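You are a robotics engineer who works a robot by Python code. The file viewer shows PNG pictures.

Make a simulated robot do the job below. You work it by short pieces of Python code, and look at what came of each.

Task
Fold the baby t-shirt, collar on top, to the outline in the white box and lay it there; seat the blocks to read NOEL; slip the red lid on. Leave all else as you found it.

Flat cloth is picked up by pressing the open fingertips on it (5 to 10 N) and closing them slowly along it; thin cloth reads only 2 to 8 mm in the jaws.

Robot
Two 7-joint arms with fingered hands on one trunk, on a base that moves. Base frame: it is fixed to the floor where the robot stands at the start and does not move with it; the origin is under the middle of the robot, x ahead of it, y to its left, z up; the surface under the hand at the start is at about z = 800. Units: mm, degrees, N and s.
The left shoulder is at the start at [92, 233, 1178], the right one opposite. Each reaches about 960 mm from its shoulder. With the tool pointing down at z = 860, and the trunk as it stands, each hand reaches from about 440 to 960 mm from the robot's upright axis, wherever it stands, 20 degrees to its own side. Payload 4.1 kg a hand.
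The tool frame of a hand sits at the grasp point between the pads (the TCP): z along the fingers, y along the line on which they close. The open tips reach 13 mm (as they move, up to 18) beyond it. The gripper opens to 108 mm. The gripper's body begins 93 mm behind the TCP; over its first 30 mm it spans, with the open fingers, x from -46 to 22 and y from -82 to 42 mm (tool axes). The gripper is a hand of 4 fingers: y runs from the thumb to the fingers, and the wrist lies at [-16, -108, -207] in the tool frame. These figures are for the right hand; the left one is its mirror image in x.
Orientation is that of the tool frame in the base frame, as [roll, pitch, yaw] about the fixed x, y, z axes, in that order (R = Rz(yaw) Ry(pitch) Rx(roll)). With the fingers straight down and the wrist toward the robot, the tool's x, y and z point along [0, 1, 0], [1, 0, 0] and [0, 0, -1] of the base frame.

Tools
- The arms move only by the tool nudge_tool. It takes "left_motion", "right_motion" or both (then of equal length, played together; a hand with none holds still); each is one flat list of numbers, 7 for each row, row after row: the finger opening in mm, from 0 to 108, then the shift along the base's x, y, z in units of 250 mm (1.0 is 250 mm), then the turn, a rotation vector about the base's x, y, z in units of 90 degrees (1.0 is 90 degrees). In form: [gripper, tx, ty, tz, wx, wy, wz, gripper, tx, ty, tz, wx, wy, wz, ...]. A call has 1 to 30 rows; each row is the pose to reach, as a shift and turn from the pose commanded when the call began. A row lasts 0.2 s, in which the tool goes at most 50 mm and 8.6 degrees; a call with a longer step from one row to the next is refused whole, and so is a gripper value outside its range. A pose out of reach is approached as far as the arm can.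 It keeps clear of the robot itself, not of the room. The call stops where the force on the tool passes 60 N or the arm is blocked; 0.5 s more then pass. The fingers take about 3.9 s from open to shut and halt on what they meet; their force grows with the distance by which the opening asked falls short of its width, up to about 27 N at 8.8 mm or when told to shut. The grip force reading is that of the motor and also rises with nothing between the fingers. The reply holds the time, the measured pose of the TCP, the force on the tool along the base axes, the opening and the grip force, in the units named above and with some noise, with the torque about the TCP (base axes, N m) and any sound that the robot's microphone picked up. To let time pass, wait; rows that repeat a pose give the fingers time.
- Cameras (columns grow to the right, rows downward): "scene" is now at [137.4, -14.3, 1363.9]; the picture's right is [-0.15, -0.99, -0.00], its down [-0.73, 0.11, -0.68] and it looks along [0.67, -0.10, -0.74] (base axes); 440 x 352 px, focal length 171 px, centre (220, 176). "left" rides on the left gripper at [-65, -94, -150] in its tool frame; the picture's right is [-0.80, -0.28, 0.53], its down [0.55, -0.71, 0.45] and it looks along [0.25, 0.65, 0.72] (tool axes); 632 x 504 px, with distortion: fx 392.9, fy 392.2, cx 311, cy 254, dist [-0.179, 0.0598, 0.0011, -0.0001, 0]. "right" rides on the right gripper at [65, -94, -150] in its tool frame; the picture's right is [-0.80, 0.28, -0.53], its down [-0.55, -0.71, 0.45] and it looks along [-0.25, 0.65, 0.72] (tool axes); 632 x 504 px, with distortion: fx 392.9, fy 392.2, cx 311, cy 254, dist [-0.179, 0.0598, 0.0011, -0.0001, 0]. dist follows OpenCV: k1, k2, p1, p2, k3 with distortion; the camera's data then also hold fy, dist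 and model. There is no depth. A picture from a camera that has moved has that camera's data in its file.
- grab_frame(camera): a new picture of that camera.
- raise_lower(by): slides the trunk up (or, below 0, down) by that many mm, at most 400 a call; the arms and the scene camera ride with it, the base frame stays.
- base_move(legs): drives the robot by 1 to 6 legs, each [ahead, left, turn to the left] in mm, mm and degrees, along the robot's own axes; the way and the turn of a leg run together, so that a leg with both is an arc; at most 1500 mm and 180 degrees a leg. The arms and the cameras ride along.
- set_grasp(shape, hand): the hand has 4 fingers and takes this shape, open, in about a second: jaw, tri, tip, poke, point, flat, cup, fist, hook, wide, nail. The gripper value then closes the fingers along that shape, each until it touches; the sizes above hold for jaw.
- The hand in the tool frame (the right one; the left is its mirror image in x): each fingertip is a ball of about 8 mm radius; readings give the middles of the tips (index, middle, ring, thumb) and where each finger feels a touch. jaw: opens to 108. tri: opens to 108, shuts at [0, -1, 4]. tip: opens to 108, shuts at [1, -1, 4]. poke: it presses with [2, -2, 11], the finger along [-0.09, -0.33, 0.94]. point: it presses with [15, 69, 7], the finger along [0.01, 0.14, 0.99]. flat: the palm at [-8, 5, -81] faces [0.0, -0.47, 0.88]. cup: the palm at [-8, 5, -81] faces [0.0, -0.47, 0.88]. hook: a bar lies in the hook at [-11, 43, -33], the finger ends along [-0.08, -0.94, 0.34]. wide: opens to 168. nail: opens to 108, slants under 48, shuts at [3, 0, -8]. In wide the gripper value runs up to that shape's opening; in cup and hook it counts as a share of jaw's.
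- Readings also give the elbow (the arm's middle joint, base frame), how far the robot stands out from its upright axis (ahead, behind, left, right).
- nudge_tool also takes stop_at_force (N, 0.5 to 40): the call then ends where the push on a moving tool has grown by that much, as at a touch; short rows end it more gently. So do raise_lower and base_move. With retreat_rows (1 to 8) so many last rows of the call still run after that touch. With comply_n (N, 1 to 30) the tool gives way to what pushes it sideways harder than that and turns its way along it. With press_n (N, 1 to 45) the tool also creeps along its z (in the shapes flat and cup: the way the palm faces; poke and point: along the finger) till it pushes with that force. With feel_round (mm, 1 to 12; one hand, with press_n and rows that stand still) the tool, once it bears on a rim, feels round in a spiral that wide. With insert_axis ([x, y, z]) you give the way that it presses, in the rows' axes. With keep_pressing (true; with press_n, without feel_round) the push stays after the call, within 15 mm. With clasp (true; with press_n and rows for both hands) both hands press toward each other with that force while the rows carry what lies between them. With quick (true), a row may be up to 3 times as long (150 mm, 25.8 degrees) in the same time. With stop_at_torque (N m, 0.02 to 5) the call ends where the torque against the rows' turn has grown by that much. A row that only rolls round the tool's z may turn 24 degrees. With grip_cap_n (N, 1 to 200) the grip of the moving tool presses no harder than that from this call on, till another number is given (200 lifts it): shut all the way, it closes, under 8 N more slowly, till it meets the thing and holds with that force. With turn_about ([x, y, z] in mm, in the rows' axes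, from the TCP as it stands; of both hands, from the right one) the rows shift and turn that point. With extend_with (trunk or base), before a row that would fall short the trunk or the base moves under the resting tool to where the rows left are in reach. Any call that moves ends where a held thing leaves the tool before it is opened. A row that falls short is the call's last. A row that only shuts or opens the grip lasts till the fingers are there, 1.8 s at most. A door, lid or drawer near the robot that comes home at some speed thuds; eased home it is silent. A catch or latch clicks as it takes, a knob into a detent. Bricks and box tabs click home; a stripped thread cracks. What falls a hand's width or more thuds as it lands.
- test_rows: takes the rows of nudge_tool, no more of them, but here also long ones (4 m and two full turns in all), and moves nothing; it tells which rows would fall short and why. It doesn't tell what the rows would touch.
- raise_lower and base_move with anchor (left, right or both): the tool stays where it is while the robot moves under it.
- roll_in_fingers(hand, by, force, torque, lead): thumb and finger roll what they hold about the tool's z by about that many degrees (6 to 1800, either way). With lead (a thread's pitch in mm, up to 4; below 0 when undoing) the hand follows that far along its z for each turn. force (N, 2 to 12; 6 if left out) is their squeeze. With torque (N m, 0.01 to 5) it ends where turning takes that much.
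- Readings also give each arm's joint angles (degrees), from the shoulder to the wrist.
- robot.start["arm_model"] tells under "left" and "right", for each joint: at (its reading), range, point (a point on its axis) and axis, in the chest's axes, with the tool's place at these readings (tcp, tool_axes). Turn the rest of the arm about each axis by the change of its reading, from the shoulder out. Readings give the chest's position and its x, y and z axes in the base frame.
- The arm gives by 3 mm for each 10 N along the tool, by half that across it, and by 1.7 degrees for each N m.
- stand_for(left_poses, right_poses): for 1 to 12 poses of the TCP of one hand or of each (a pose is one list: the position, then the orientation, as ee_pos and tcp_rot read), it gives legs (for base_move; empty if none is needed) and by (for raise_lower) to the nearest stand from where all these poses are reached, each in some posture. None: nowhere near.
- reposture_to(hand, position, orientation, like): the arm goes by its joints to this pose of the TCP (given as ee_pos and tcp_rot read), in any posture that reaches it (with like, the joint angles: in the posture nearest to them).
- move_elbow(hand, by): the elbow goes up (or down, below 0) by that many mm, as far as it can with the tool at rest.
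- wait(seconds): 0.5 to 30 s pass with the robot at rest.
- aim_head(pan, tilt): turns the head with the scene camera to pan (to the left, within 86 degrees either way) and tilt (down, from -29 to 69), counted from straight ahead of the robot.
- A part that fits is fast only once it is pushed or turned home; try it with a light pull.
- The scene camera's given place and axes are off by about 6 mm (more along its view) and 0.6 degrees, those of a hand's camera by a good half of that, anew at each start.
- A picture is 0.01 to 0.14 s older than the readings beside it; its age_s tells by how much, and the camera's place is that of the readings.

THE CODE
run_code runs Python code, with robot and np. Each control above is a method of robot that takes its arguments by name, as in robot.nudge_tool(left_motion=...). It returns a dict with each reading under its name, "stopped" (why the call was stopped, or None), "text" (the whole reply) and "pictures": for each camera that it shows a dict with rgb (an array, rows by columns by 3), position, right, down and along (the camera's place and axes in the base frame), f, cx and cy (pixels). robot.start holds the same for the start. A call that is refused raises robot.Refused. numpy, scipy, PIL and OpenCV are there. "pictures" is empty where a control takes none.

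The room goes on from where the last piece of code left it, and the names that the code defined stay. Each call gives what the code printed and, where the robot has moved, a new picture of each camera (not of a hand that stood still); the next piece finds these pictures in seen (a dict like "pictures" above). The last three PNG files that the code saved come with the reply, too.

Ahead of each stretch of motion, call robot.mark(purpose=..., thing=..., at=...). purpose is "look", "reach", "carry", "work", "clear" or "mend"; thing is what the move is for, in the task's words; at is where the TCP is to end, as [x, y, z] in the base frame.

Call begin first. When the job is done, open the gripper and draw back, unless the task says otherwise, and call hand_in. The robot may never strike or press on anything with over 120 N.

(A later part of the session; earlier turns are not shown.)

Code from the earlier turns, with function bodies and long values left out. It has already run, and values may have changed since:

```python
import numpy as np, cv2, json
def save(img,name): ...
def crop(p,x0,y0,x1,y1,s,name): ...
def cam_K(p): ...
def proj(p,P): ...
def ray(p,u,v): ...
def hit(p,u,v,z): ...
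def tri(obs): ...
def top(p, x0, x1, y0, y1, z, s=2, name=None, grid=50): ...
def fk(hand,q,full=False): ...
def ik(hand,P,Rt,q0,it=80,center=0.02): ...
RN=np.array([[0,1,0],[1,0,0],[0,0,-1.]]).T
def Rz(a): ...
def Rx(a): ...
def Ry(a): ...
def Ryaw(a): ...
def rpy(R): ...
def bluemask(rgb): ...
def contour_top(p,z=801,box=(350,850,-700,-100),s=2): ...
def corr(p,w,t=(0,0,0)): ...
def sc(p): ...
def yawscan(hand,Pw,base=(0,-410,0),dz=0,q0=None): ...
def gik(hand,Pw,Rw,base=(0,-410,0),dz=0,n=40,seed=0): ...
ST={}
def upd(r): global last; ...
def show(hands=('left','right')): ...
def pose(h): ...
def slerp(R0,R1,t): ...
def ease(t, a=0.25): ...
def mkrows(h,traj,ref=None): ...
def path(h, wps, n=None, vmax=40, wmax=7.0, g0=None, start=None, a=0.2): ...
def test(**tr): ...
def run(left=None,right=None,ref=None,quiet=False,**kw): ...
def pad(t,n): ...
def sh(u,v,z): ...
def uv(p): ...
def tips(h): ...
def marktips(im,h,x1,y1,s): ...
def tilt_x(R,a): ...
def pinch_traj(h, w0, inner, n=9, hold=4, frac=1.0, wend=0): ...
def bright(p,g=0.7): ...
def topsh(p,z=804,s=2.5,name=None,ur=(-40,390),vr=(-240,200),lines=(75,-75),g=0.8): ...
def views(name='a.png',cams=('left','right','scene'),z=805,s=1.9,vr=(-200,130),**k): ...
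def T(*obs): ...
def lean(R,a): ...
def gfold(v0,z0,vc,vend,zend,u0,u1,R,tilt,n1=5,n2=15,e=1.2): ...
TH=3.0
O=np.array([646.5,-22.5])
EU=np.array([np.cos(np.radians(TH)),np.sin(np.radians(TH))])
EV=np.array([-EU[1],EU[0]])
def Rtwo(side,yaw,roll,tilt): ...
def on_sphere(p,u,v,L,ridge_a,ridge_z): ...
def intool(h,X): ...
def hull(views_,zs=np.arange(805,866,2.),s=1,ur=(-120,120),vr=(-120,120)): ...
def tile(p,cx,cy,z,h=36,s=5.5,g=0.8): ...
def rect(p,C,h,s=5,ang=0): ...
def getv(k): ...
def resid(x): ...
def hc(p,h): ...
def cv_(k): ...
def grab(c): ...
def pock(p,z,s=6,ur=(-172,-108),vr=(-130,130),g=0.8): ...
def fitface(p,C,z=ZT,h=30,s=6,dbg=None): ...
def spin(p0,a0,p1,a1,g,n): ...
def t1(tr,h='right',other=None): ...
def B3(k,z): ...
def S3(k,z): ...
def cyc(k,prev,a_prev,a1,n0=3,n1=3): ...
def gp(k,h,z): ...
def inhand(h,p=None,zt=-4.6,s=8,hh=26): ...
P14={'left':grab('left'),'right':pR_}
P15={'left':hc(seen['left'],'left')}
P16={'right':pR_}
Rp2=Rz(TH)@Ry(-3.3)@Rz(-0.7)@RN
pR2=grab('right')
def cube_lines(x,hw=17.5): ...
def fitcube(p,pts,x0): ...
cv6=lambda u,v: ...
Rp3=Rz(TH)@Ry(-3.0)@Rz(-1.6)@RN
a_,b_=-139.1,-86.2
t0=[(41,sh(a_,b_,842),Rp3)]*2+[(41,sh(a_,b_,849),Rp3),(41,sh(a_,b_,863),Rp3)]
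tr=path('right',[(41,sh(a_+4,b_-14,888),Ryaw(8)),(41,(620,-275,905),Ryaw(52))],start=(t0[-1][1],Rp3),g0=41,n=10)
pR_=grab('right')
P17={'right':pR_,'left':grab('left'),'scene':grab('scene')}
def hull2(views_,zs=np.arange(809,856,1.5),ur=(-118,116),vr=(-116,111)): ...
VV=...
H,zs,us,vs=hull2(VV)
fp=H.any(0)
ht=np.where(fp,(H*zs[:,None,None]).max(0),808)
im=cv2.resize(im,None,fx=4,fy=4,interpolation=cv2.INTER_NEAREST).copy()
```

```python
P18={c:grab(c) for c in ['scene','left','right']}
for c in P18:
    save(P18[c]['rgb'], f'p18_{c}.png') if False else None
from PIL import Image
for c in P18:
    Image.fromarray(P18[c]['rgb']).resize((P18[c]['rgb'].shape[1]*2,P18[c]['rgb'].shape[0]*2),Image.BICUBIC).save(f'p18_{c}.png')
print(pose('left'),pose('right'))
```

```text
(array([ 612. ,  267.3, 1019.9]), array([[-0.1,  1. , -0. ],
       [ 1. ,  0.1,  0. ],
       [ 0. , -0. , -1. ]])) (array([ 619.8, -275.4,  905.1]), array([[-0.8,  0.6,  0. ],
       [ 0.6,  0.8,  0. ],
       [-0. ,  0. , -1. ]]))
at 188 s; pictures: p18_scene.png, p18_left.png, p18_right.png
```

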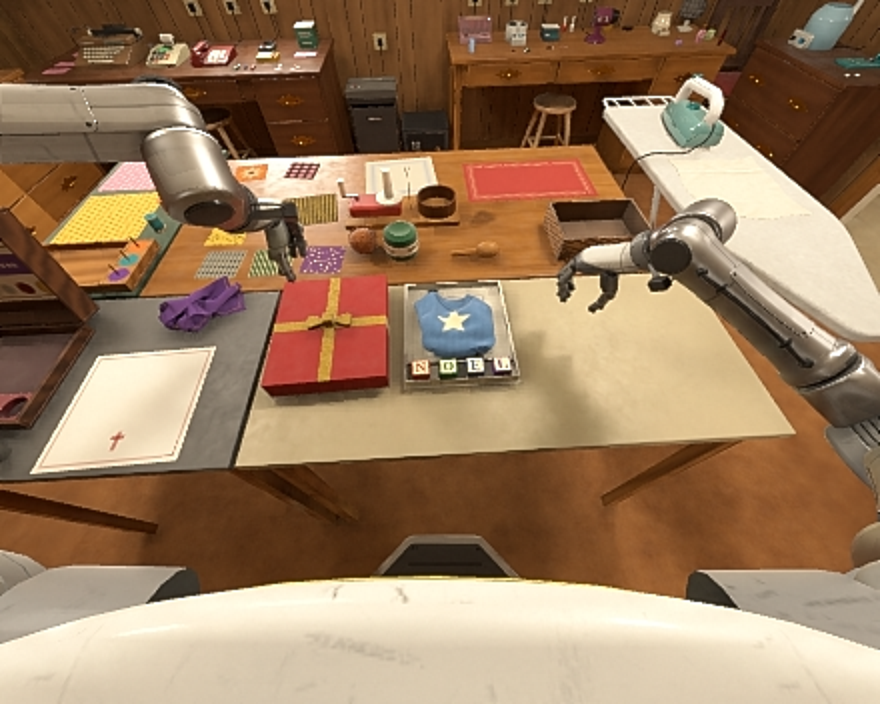

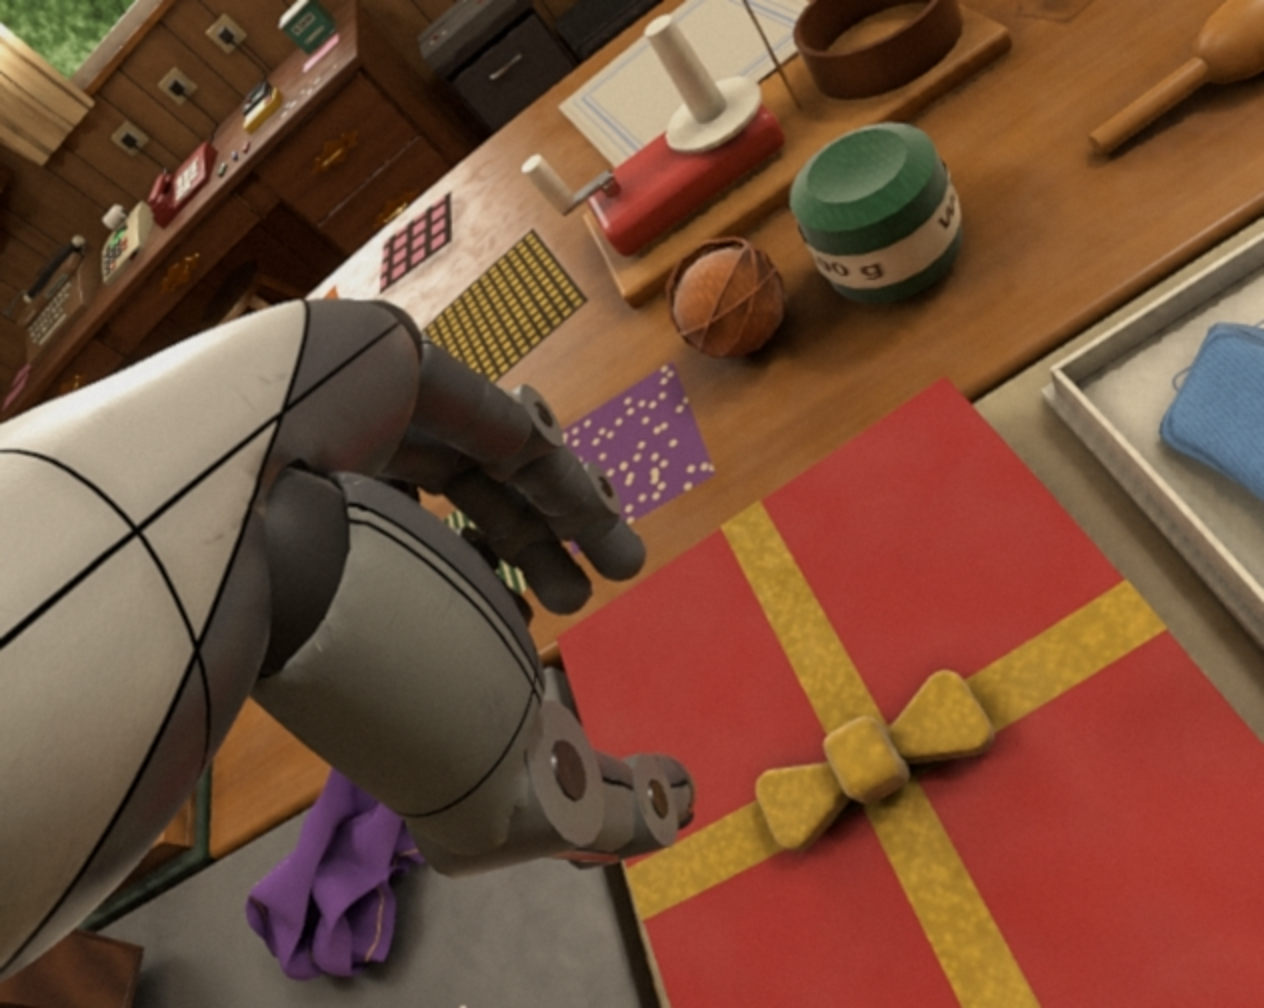

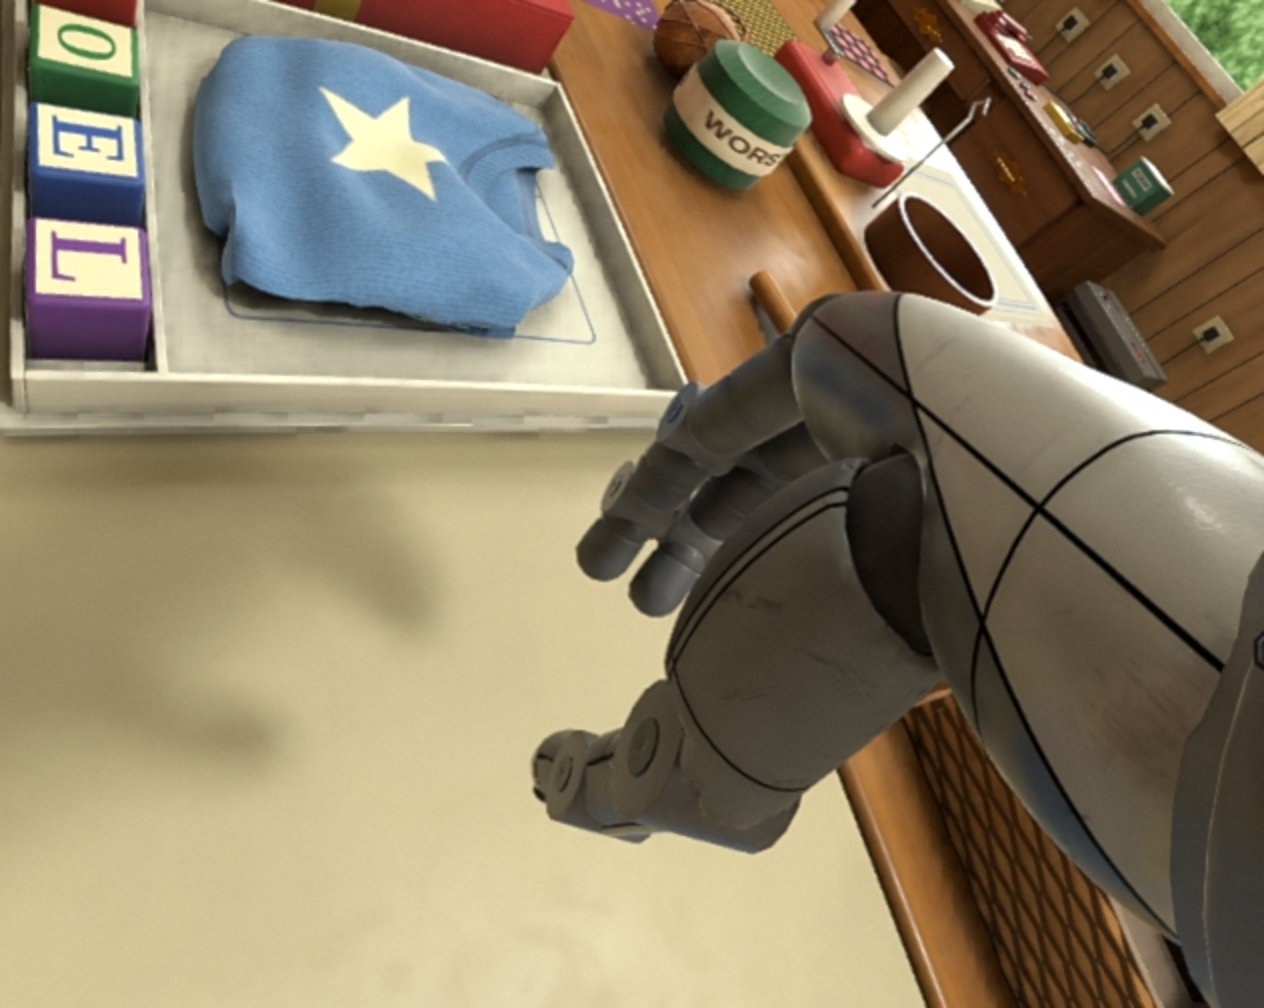

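```python
ims=[]
for P in (P14,P15,P16,P17,P18):
    print(list(P.keys()), [np.round(P[c]['position']) for c in P])
row=[cv2.resize(np.ascontiguousarray(P['left']['rgb']),None,fx=1,fy=1) for P in (P14,P15,P16,P17) if 'left' in P]
while len(row)<4: row.append(np.zeros_like(row[0]))
save(np.vstack([np.hstack(row[:2]),np.hstack(row[2:])]),'a.png')
top(P18['left'],440,800,100,430,848,3,'b.png')
top(P18['scene'],440,800,-170,430,848,2,'c.png')
```

```text
['left', 'right'] [array([ 523.,  194., 1096.]), array([ 599.,  -11., 1024.])]
['left'] [array([ 523.,  194., 1171.])]
['right'] [array([ 411.,  -55., 1024.])]
['right', 'left', 'scene'] [array([ 508., -312., 1061.]), array([ 523.,  193., 1171.]), array([ 135.,    6., 1424.])]
['scene', 'left', 'right'] [array([ 135.,    6., 1424.]), array([ 523.,  193., 1171.]), array([ 508., -312., 1061.])]
at 188 s; pictures: a.png, b.png, c.png
```

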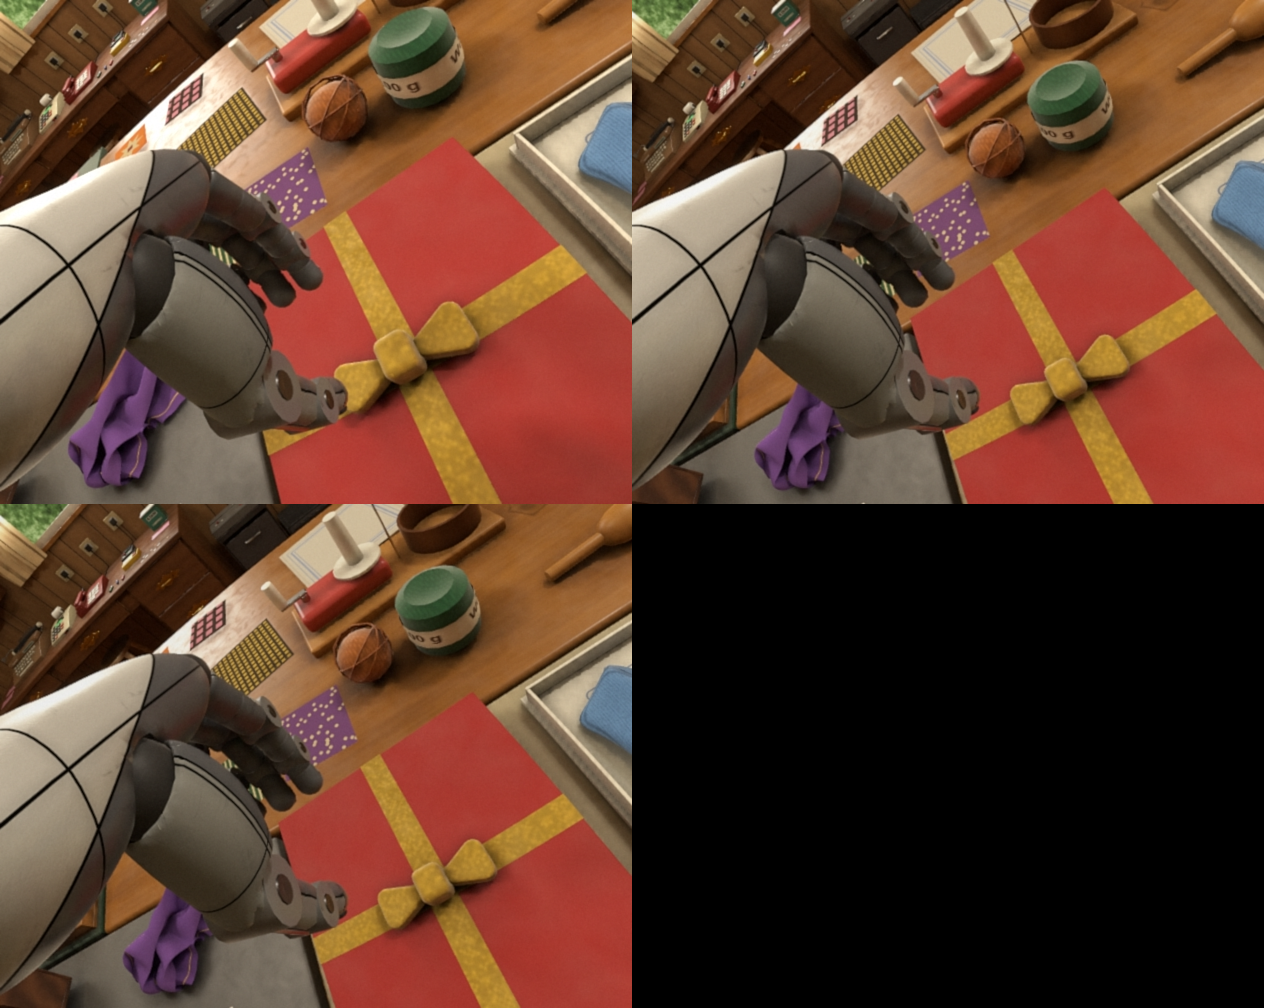

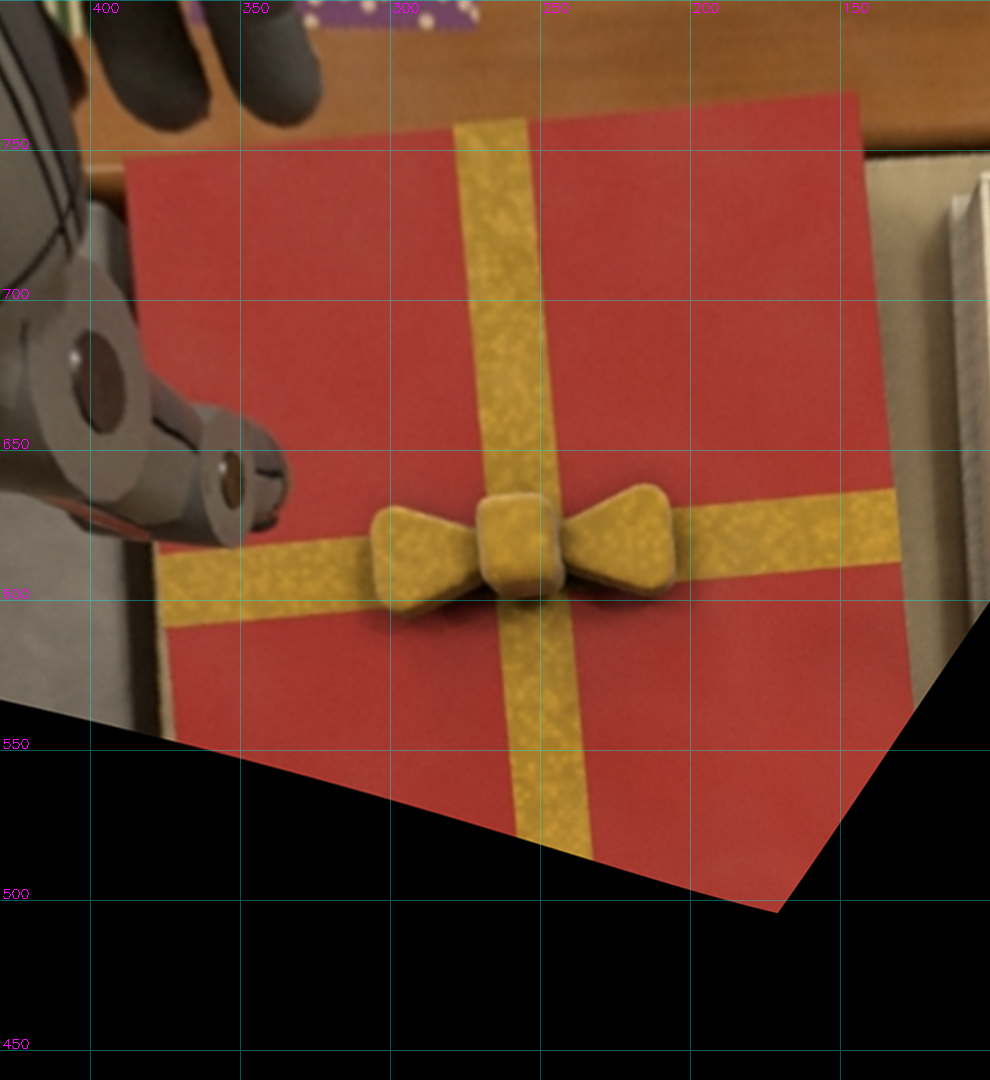

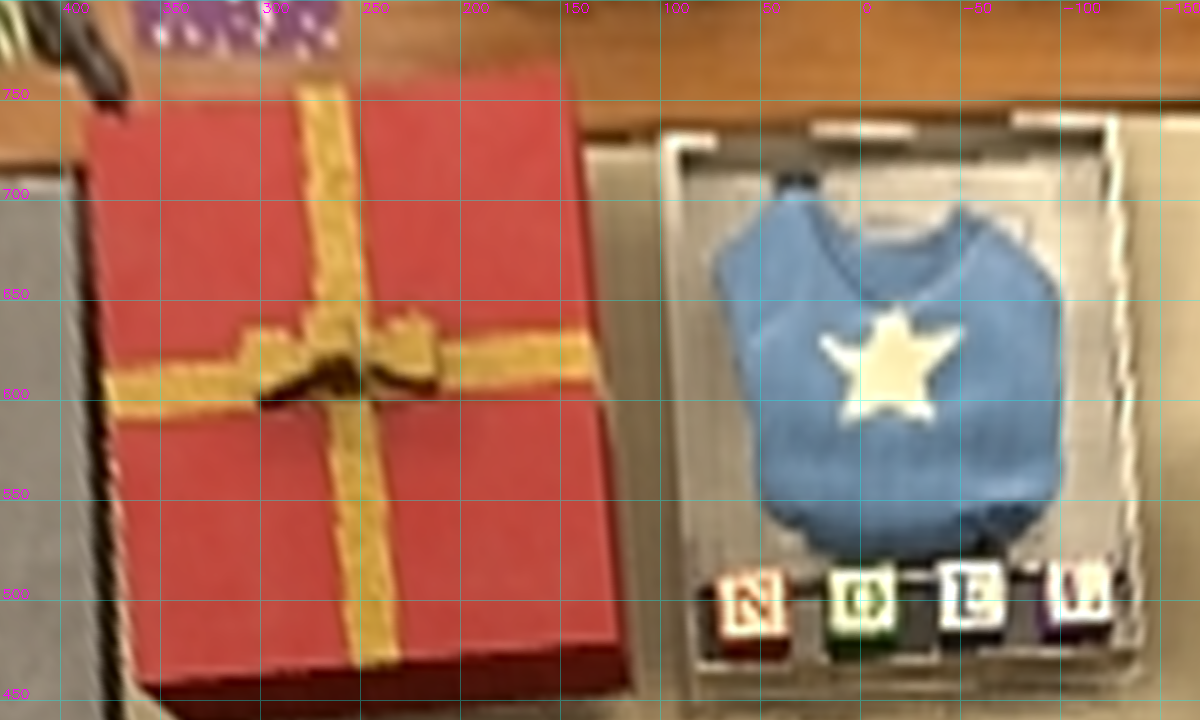

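```python
def edgepts(p,A,B,feat,n=40,half=5.0,thr=None):
    # sample across the projected segment A-B; return subpixel edge pixels of feat image
    out=[]
    for t in np.linspace(0,1,n):
        X=A+(B-A)*t; q=proj(p,X); q2=proj(p,X+(B-A)*0.01); d=(q2-q)/np.linalg.norm(q2-q); nn=np.array([-d[1],d[0]])
        s=np.arange(-half,half+.01,0.25); pts=q+s[:,None]*nn
        H,W=feat.shape
        if pts.min()<2 or pts[:,0].max()>W-3 or pts[:,1].max()>H-3: continue
        prof=np.mean([cv2.remap(feat,(pts[:,0]+k*d[0]).astype(np.float32)[None],(pts[:,1]+k*d[1]).astype(np.float32)[None],cv2.INTER_LINEAR)[0] for k in(-1.5,0,1.5)],0)
        g=np.abs(np.gradient(prof)); i=g.argmax()
        if i<4 or i>len(s)-5: continue
        w=g[i-4:i+5]; 
        if thr is not None and g[i]<thr: continue
        out.append(q+nn*(w@s[i-4:i+5]/w.sum()))
    return np.array(out)
def redf(p):
    im=p['rgb'].astype(np.float32); return (im[...,1]/(im[...,0]+5)).astype(np.float32)
def lidpt(par,a,b,z=None):
    cx,cy,th,L,W,zt=par[:6]; c,s=np.cos(np.radians(th)),np.sin(np.radians(th))
    return np.array([cx+a*c-b*s,cy+a*s+b*c,zt if z is None else z])
par=np.array([614,253.5,5.0,289,246,848.])
segs=lambda par:{'far':(lidpt(par,par[3]/2,-par[4]/2+4),lidpt(par,par[3]/2,par[4]/2-4)),
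 'right':(lidpt(par,par[3]/2-4,-par[4]/2),lidpt(par,-par[3]/2+4,-par[4]/2)),
 'left':(lidpt(par,par[3]/2-4,par[4]/2),lidpt(par,-par[3]/2+4,par[4]/2)),
 'rxl':(lidpt(par,140,12.2),lidpt(par,-140,12.2)),'rxr':(lidpt(par,140,-12.2),lidpt(par,-140,-12.2)),
 'ryf':(lidpt(par,12.2,-118),lidpt(par,12.2,118)),'ryn':(lidpt(par,-12.2,-118),lidpt(par,-12.2,118))}
obs=[]
for nm,p in(('14',P14['left']),('15',P15['left']),('18',P18['left'])):
    f=redf(p)
    for k,(A,B) in segs(par).items():
        e=edgepts(p,A,B,f,60,6,0.008)
        for q in e: obs.append((nm,p,k,q))
from scipy.optimize import least_squares
rays=[(k,)+tuple(ray(p,*q)) for nm,p,k,q in obs]
def res(x):
    cx,cy,th,L,W,zt,rw=x; c,s=np.cos(np.radians(th)),np.sin(np.radians(th)); out=[]
    for k,cc,r in rays:
        X=cc+r*(zt-cc[2])/r[2]; a=(X[0]-cx)*c+(X[1]-cy)*s; b=-(X[0]-cx)*s+(X[1]-cy)*c
        out.append({'far':a-L/2,'right':b+W/2,'left':b-W/2,'rxl':b-rw,'rxr':b+rw,'ryf':a-rw,'ryn':a+rw}[k])
    return np.array(out)
s=least_squares(res,np.r_[par,12.2],loss='cauchy',f_scale=0.3); print(s.x.round(2), np.median(np.abs(s.fun)))
np.set_printoptions(precision=2,suppress=True)
for nm in('14','15','18'):
    print(nm,{k:(round(float(np.median([r for o,r in zip(obs,s.fun) if o[0]==nm and o[2]==k] or [0])),2),sum(o[0]==nm and o[2]==k for o in obs)) for k in segs(par)})
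LID=s.x.copy(); print(s.x)
a=crop(P14['left'],320,280,500,430,4,'a.png'); b=crop(P18['left'],360,320,510,445,4.8,'a.png'); save(np.hstack([a[:600,:720],b[:600,:720]]),'a.png')
crop(bright(P18['right'],0.7),0,0,380,240,3,'b.png')
```

```text
[613.4 253.3   5.2 287.7 244.2 850.8  12.3] 0.10855660476607198
14 {'far': (-0.08, 48), 'right': (0.06, 35), 'left': (1.32, 17), 'rxl': (0.04, 42), 'rxr': (0.04, 49), 'ryf': (0.01, 24), 'ryn': (0.12, 56)}
15 {'far': (0.07, 59), 'right': (-0.04, 37), 'left': (1.58, 32), 'rxl': (0.04, 44), 'rxr': (-0.01, 51), 'ryf': (0.02, 41), 'ryn': (-0.01, 59)}
18 {'far': (-0.01, 60), 'right': (-0.1, 38), 'left': (1.03, 31), 'rxl': (-0.01, 44), 'rxr': (-0.04, 51), 'ryf': (-0.08, 41), 'ryn': (-0.06, 55)}
[613.38 253.33   5.16 287.69 244.17 850.81  12.26]
at 188 s; pictures: a.png, b.png
```

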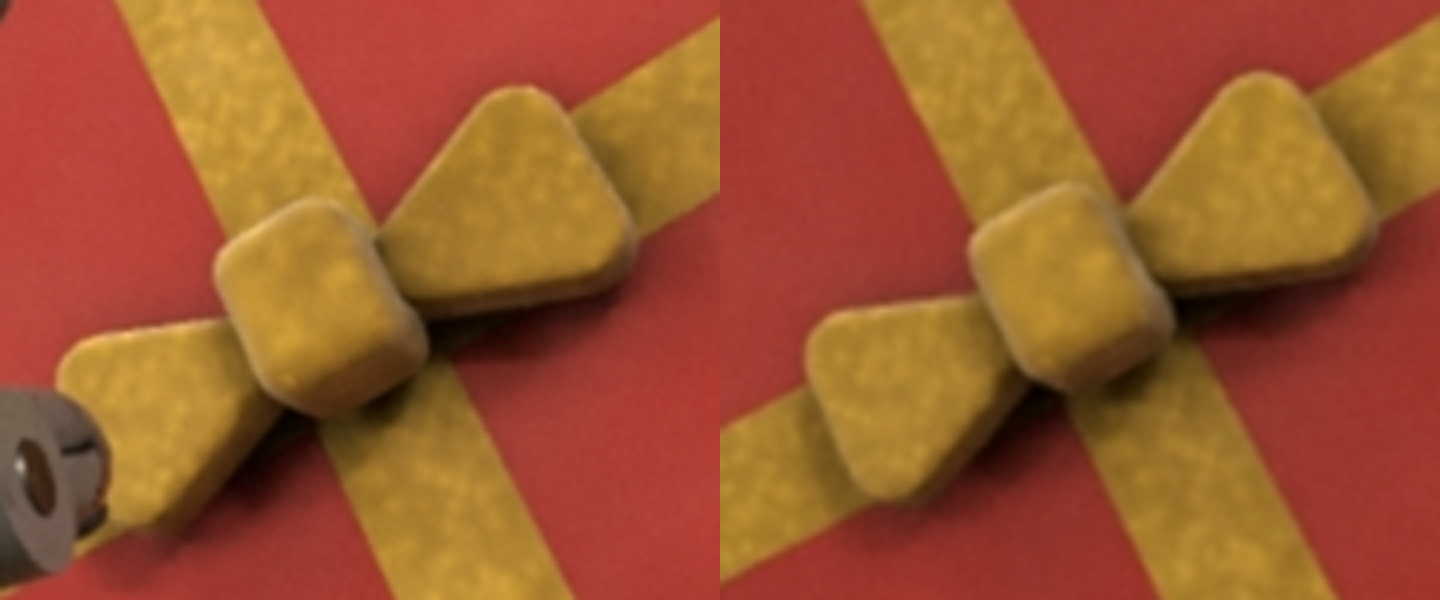

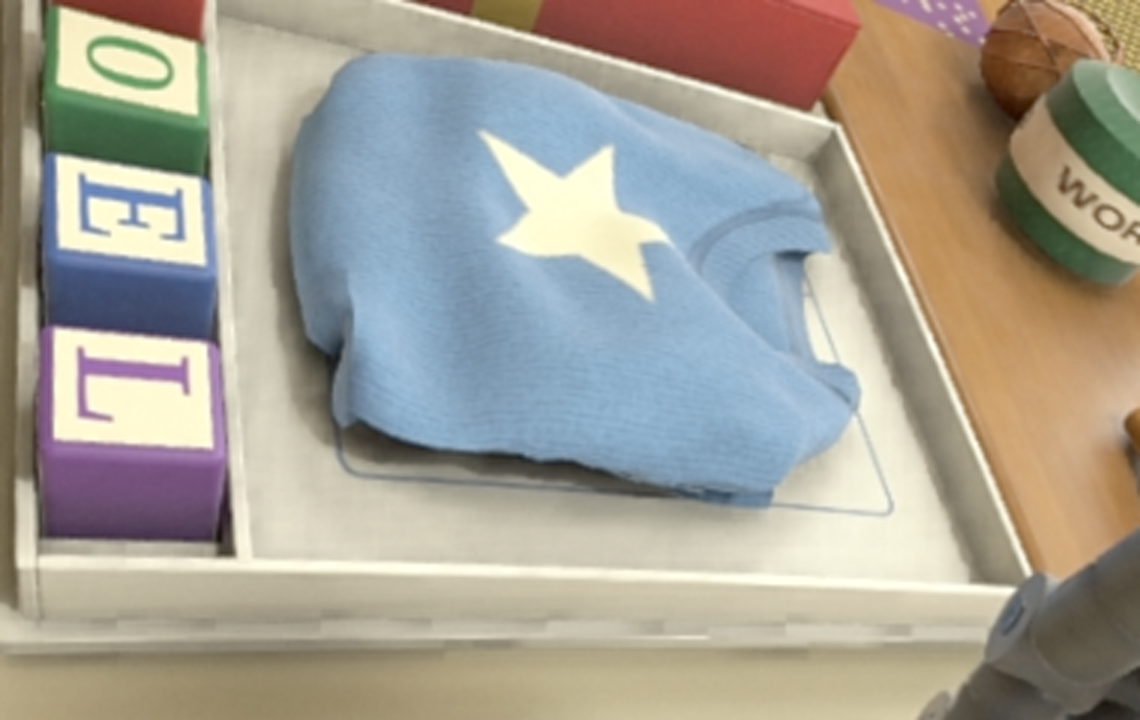

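```python
def luv(X,par=LID):
    c,s=np.cos(np.radians(par[2])),np.sin(np.radians(par[2])); d=X[:2]-par[:2]; return np.array([d[0]*c+d[1]*s,-d[0]*s+d[1]*c])
def lidtop(p,z,s=8,r=(35,60),par=LID):
    A=r[0]-np.arange(int(2*r[0]*s))/s; B=r[1]-np.arange(int(2*r[1]*s))/s
    A_,B_=np.meshgrid(A,B,indexing='ij'); c,s_=np.cos(np.radians(par[2])),np.sin(np.radians(par[2]))
    X=np.stack([par[0]+A_*c-B_*s_,par[1]+A_*s_+B_*c,np.full_like(A_,z)],-1)
    q=proj(p,X).astype(np.float32); im=cv2.remap(np.ascontiguousarray(p['rgb']),q[...,0],q[...,1],cv2.INTER_CUBIC); ov=im.copy()
    for k in range(-60,61,10):
        col=(255,255,255) if k==0 else (0,255,255)
        cv2.line(ov,(0,int((r[0]-k)*s)),(im.shape[1],int((r[0]-k)*s)),col,1); cv2.line(ov,(int((r[1]-k)*s),0),(int((r[1]-k)*s),im.shape[0]),col,1)
    im=cv2.addWeighted(ov,0.4,im,0.6,0); cv2.putText(im,str(z),(4,16),0,0.6,(255,255,255),2); return im
save(np.vstack([np.hstack([lidtop(p,z,5.5) for p in(P14['left'],P18['left'])]) for z in(864,870,876)]),'a.png')
save(np.vstack([lidtop(P18['scene'],z,5.5) for z in(864,870,876)]),'b.png')
print(ST['left_fingertips'],ST['left_width'])
```

```text
[[-8.5, 30.8, 3.9], [10.5, 31.4, 3.3], [27.0, 31.6, 0.2], [2.3, -32.6, 3.0]] 47.5
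at 188 s; pictures: a.png, b.png
```

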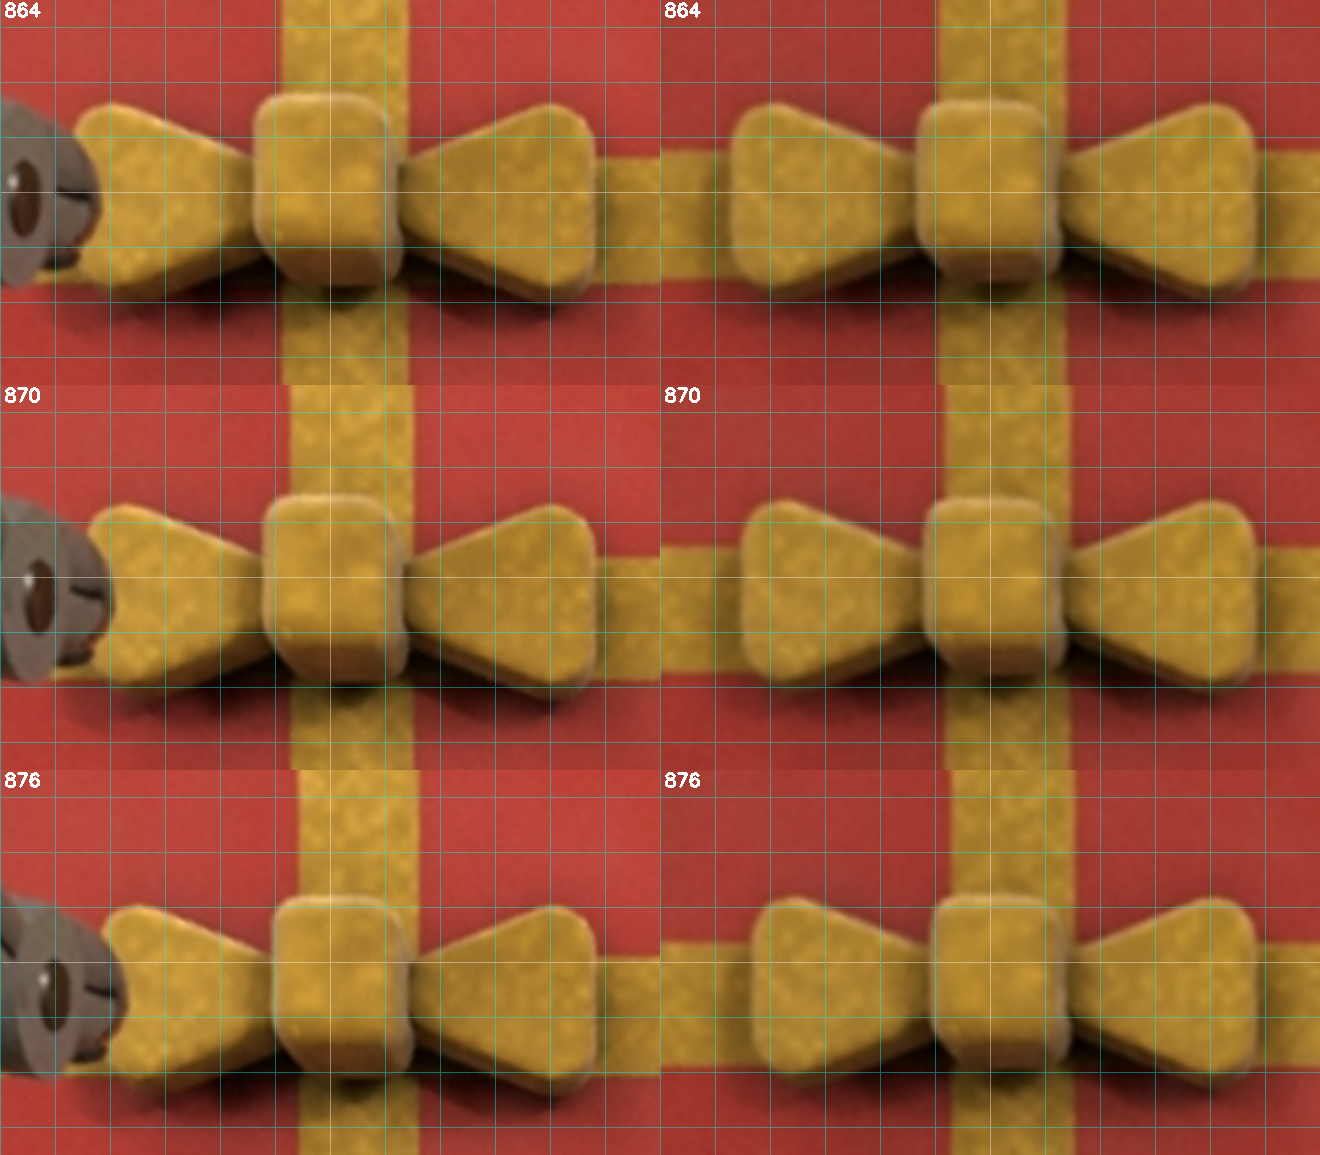

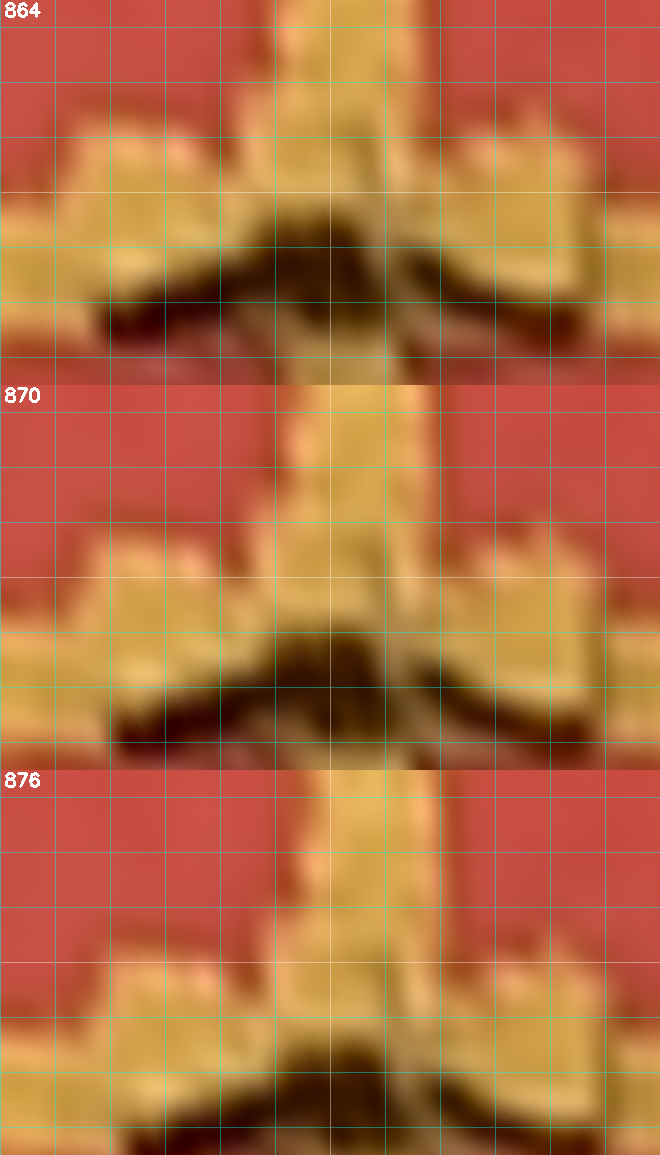

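```python
ALLV={}
for i in range(0,19):
    Pi=globals().get(f'P{i}')
    if not isinstance(Pi,dict): continue
    for h in('left','right'):
        if h in Pi:
            try:
                p=Pi[h] if i>=14 else cv_(f'{i}{h}')
            except Exception as e:
                print(i,h,'err',e); continue
            ALLV[f'{i}{h}']=p
print(list(ALLV))
def boxc(z=827.5): return np.array([sh(-163.5,114.5,z),sh(115.5,114.5,z),sh(115.5,-120.3,z),sh(-163.5,-120.3,z)])
tiles=[]
for k,p in ALLV.items():
    im=np.ascontiguousarray(p['rgb']).copy(); cv2.putText(im,k,(10,50),0,1.6,(0,255,0),4)
    tiles.append(cv2.resize(im,(252,201),interpolation=cv2.INTER_AREA))
while len(tiles)%6: tiles.append(np.zeros_like(tiles[0]))
save(np.vstack([np.hstack(tiles[i:i+6]) for i in range(0,len(tiles),6)]),'a.png')
```

```text
1 right err '1'
2 right err '2'
9 left err '9'
9 right err '9'
11 left err '11'
11 right err '11'
['0left', '0right', '3left', '3right', '4left', '4right', '5left', '5right', '6left', '6right', '7left', '7right', '8left', '8right', '10left', '10right', '12left', '12right', '13left', '13right', '14left', '14right', '15left', '16right', '17left', '17right', '18left', '18right']
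at 188 s; pictures: a.png
```

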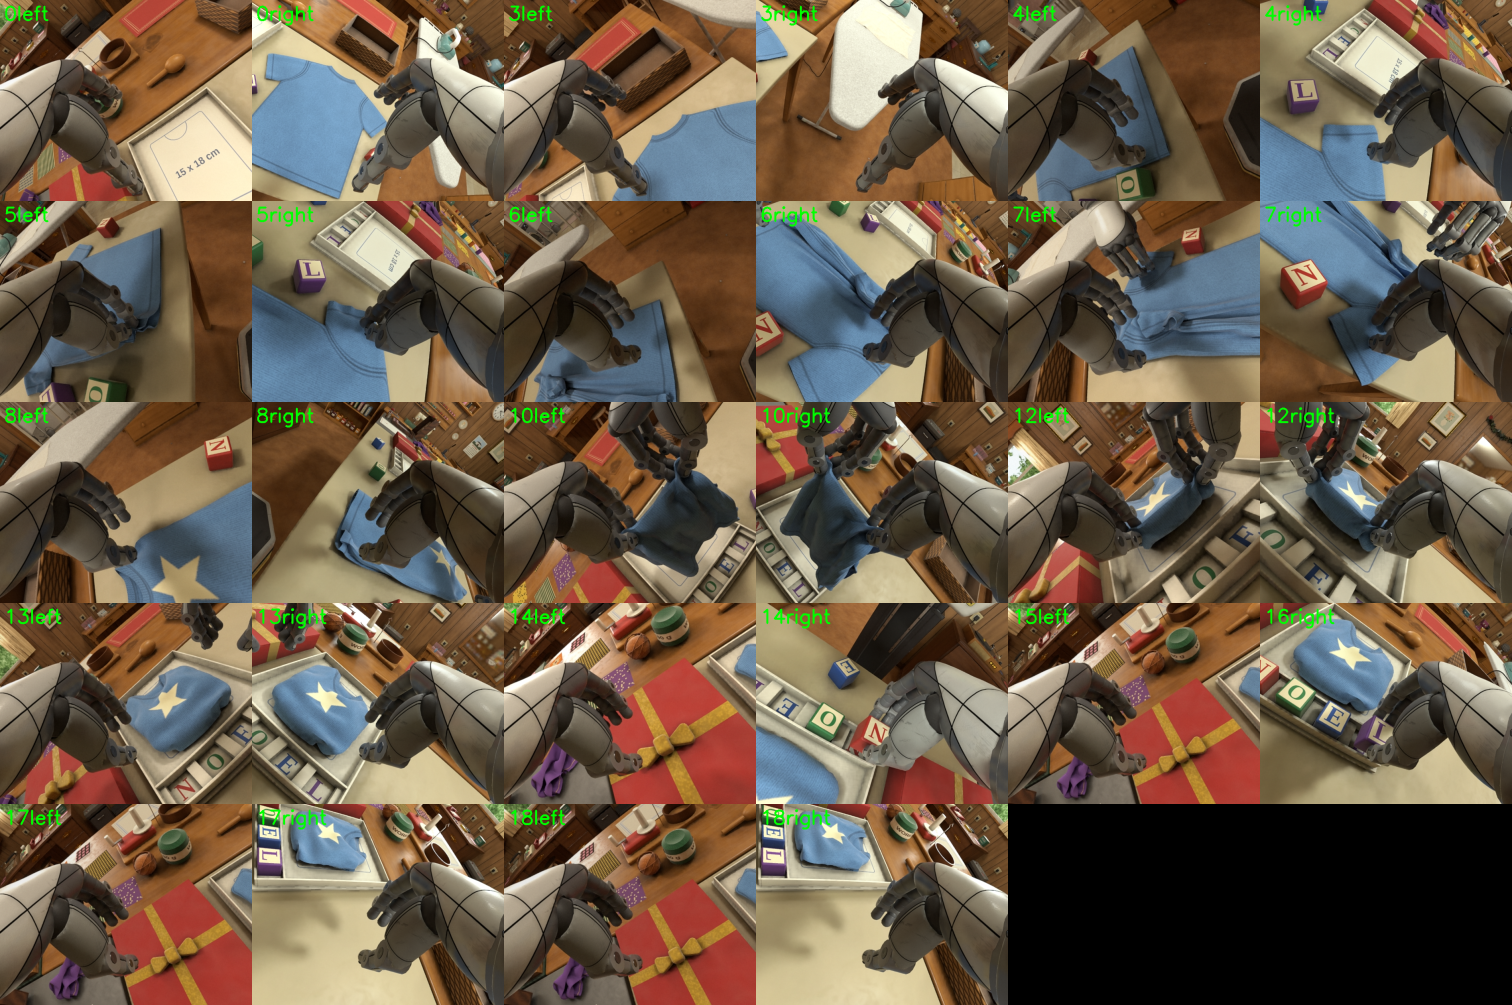

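```python
def strip(p,wall,z=827.5,sa=2.2,sb=6,hw=9,g=0.8):
    # rows: outward (top) to inward; red line = assumed outer edge
    d=hw-np.arange(int(2*hw*sb))/sb
    if wall in('L','R'):
        t=np.arange(-175,128,1/sa); T_,D_=np.meshgrid(t,d); A=T_; B=(114.5+D_) if wall=='L' else (-120.3-D_)
    else:
        t=np.arange(-154,149,1/sa); T_,D_=np.meshgrid(t,d); B=T_; A=(115.5+D_) if wall=='F' else (-163.5-D_)
    XY=O+A[...,None]*EU+B[...,None]*EV
    q=proj(p,np.concatenate([XY,np.full(A.shape+(1,),z)],-1)).astype(np.float32)
    im=cv2.remap(np.ascontiguousarray(p['rgb']),q[...,0],q[...,1],cv2.INTER_CUBIC)
    for x in range(0,im.shape[1],24): im[int(hw*sb),x:x+6]=(255,0,0); im[int((hw+3)*sb),x:x+3]=(0,0,255)
    return im
def strips(keys,walls,name,**k):
    rows=[]
    for kk in keys:
        r=[]
        for w in walls:
            im=strip(ALLV[kk],w,**k); cv2.putText(im,kk+w,(3,14),0,0.5,(0,255,0),1); im[-1]=0; im[:,-2:]=0; r.append(im)
        rows.append(np.hstack(r))
    save(np.vstack(rows),name)
keys=['0left','10left','13left','14left','18left','13right','14right','16right','18right']
strips(keys,'LR','a.png'); strips(keys,'FN','b.png')
```

```text
at 188 s; pictures: a.png, b.png
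```

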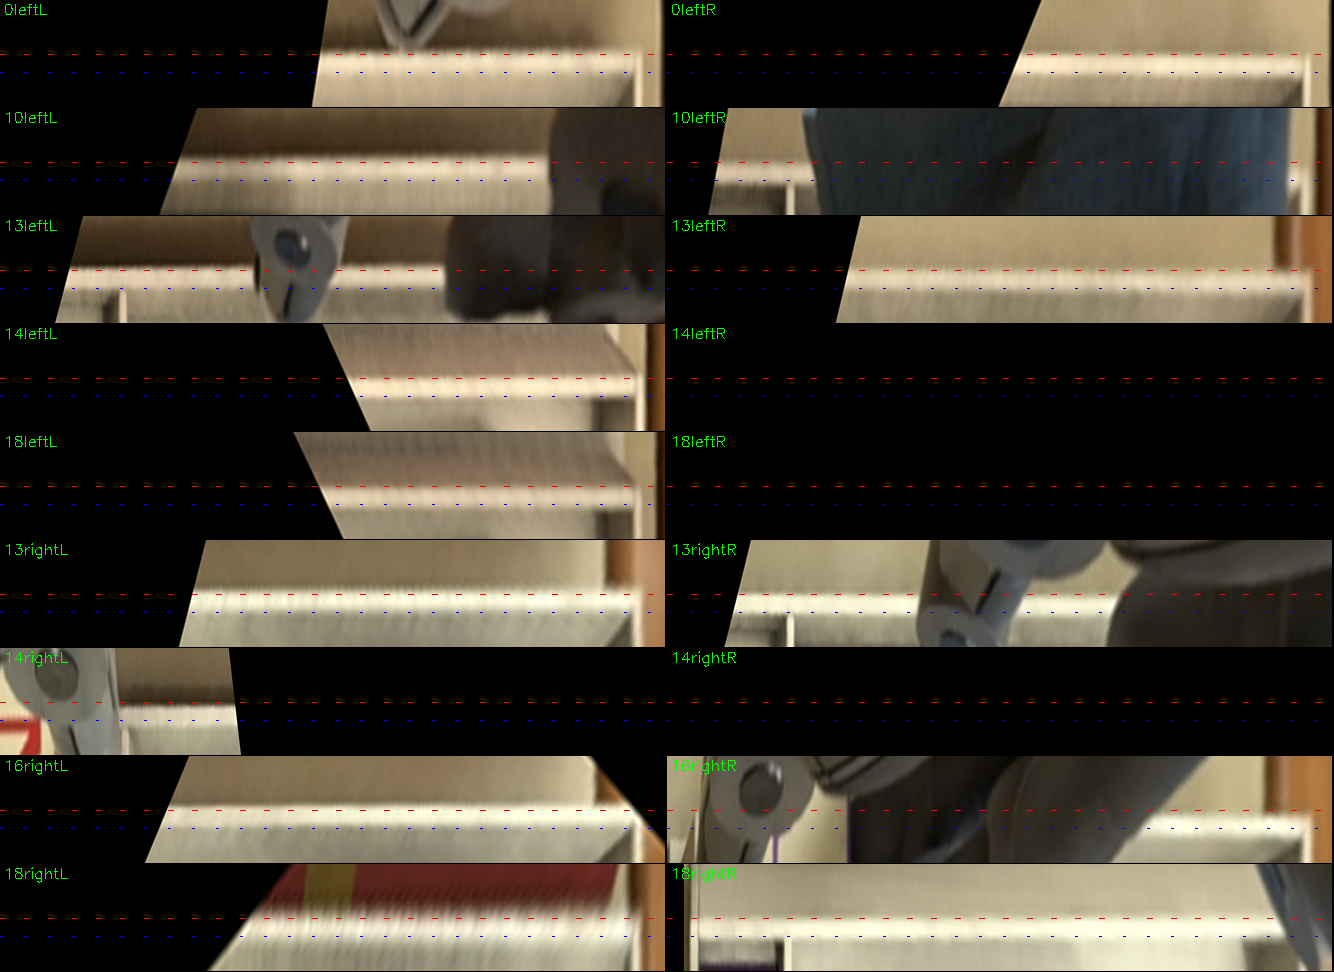

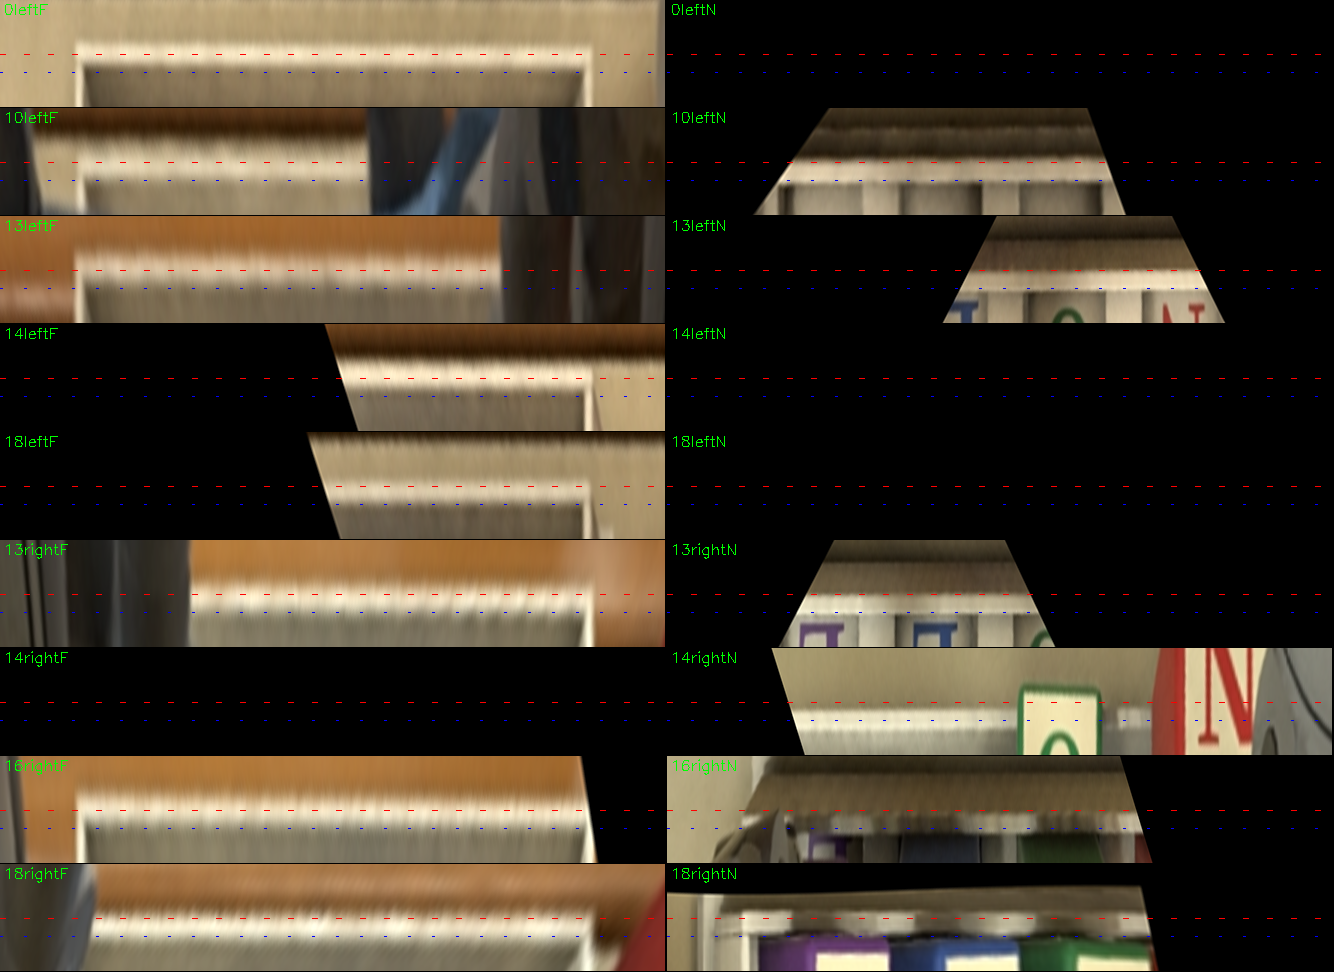

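```python
BOXC=(-23.6,-2.7)
Rl=Ryaw(LID[2])
gp=np.array([LID[0],LID[1],866.0])-Rl@np.array([0.8,-0.6,0])
robot.mark(purpose='reach',thing='red lid (its bow)',at=[float(x) for x in gp])
upd(robot.set_grasp(shape='tri',hand='left')); print(ST['left_fingertips'],ST['left_width'])
t=path('left',[(44,gp+[0,0,24],Rl)],n=10)
r=run(left=t); print(ST['left_fingertips'],ST['left_width'])
P19={'left':grab('left')}
```

```text
[[-9.0, 60.4, 4.4], [9.8, 61.0, 4.6], [26.3, -8.0, -56.8], [7.4, -60.8, 1.9]] 104.8
t 192.0 stopped None base [-2.0, 5.9, -0.2] chest z 1231.7
  left [614.2 253.8 889.4] [-179.8   -0.1   95.2] F [ 0.4  0.3 -0.4] w 44.6 gf 0.0 q [  79.   66.  -94.  108. -133.   55.  -96.]
   ["left joints allow a turn about the tool's z of: [30.0, -310.0]"]
[[-8.8, 30.7, 4.4], [10.8, 29.6, 3.4], [27.1, -7.6, -60.1], [1.5, -29.6, 3.1]] 44.6
at 192 s; pictures: scene, left
```

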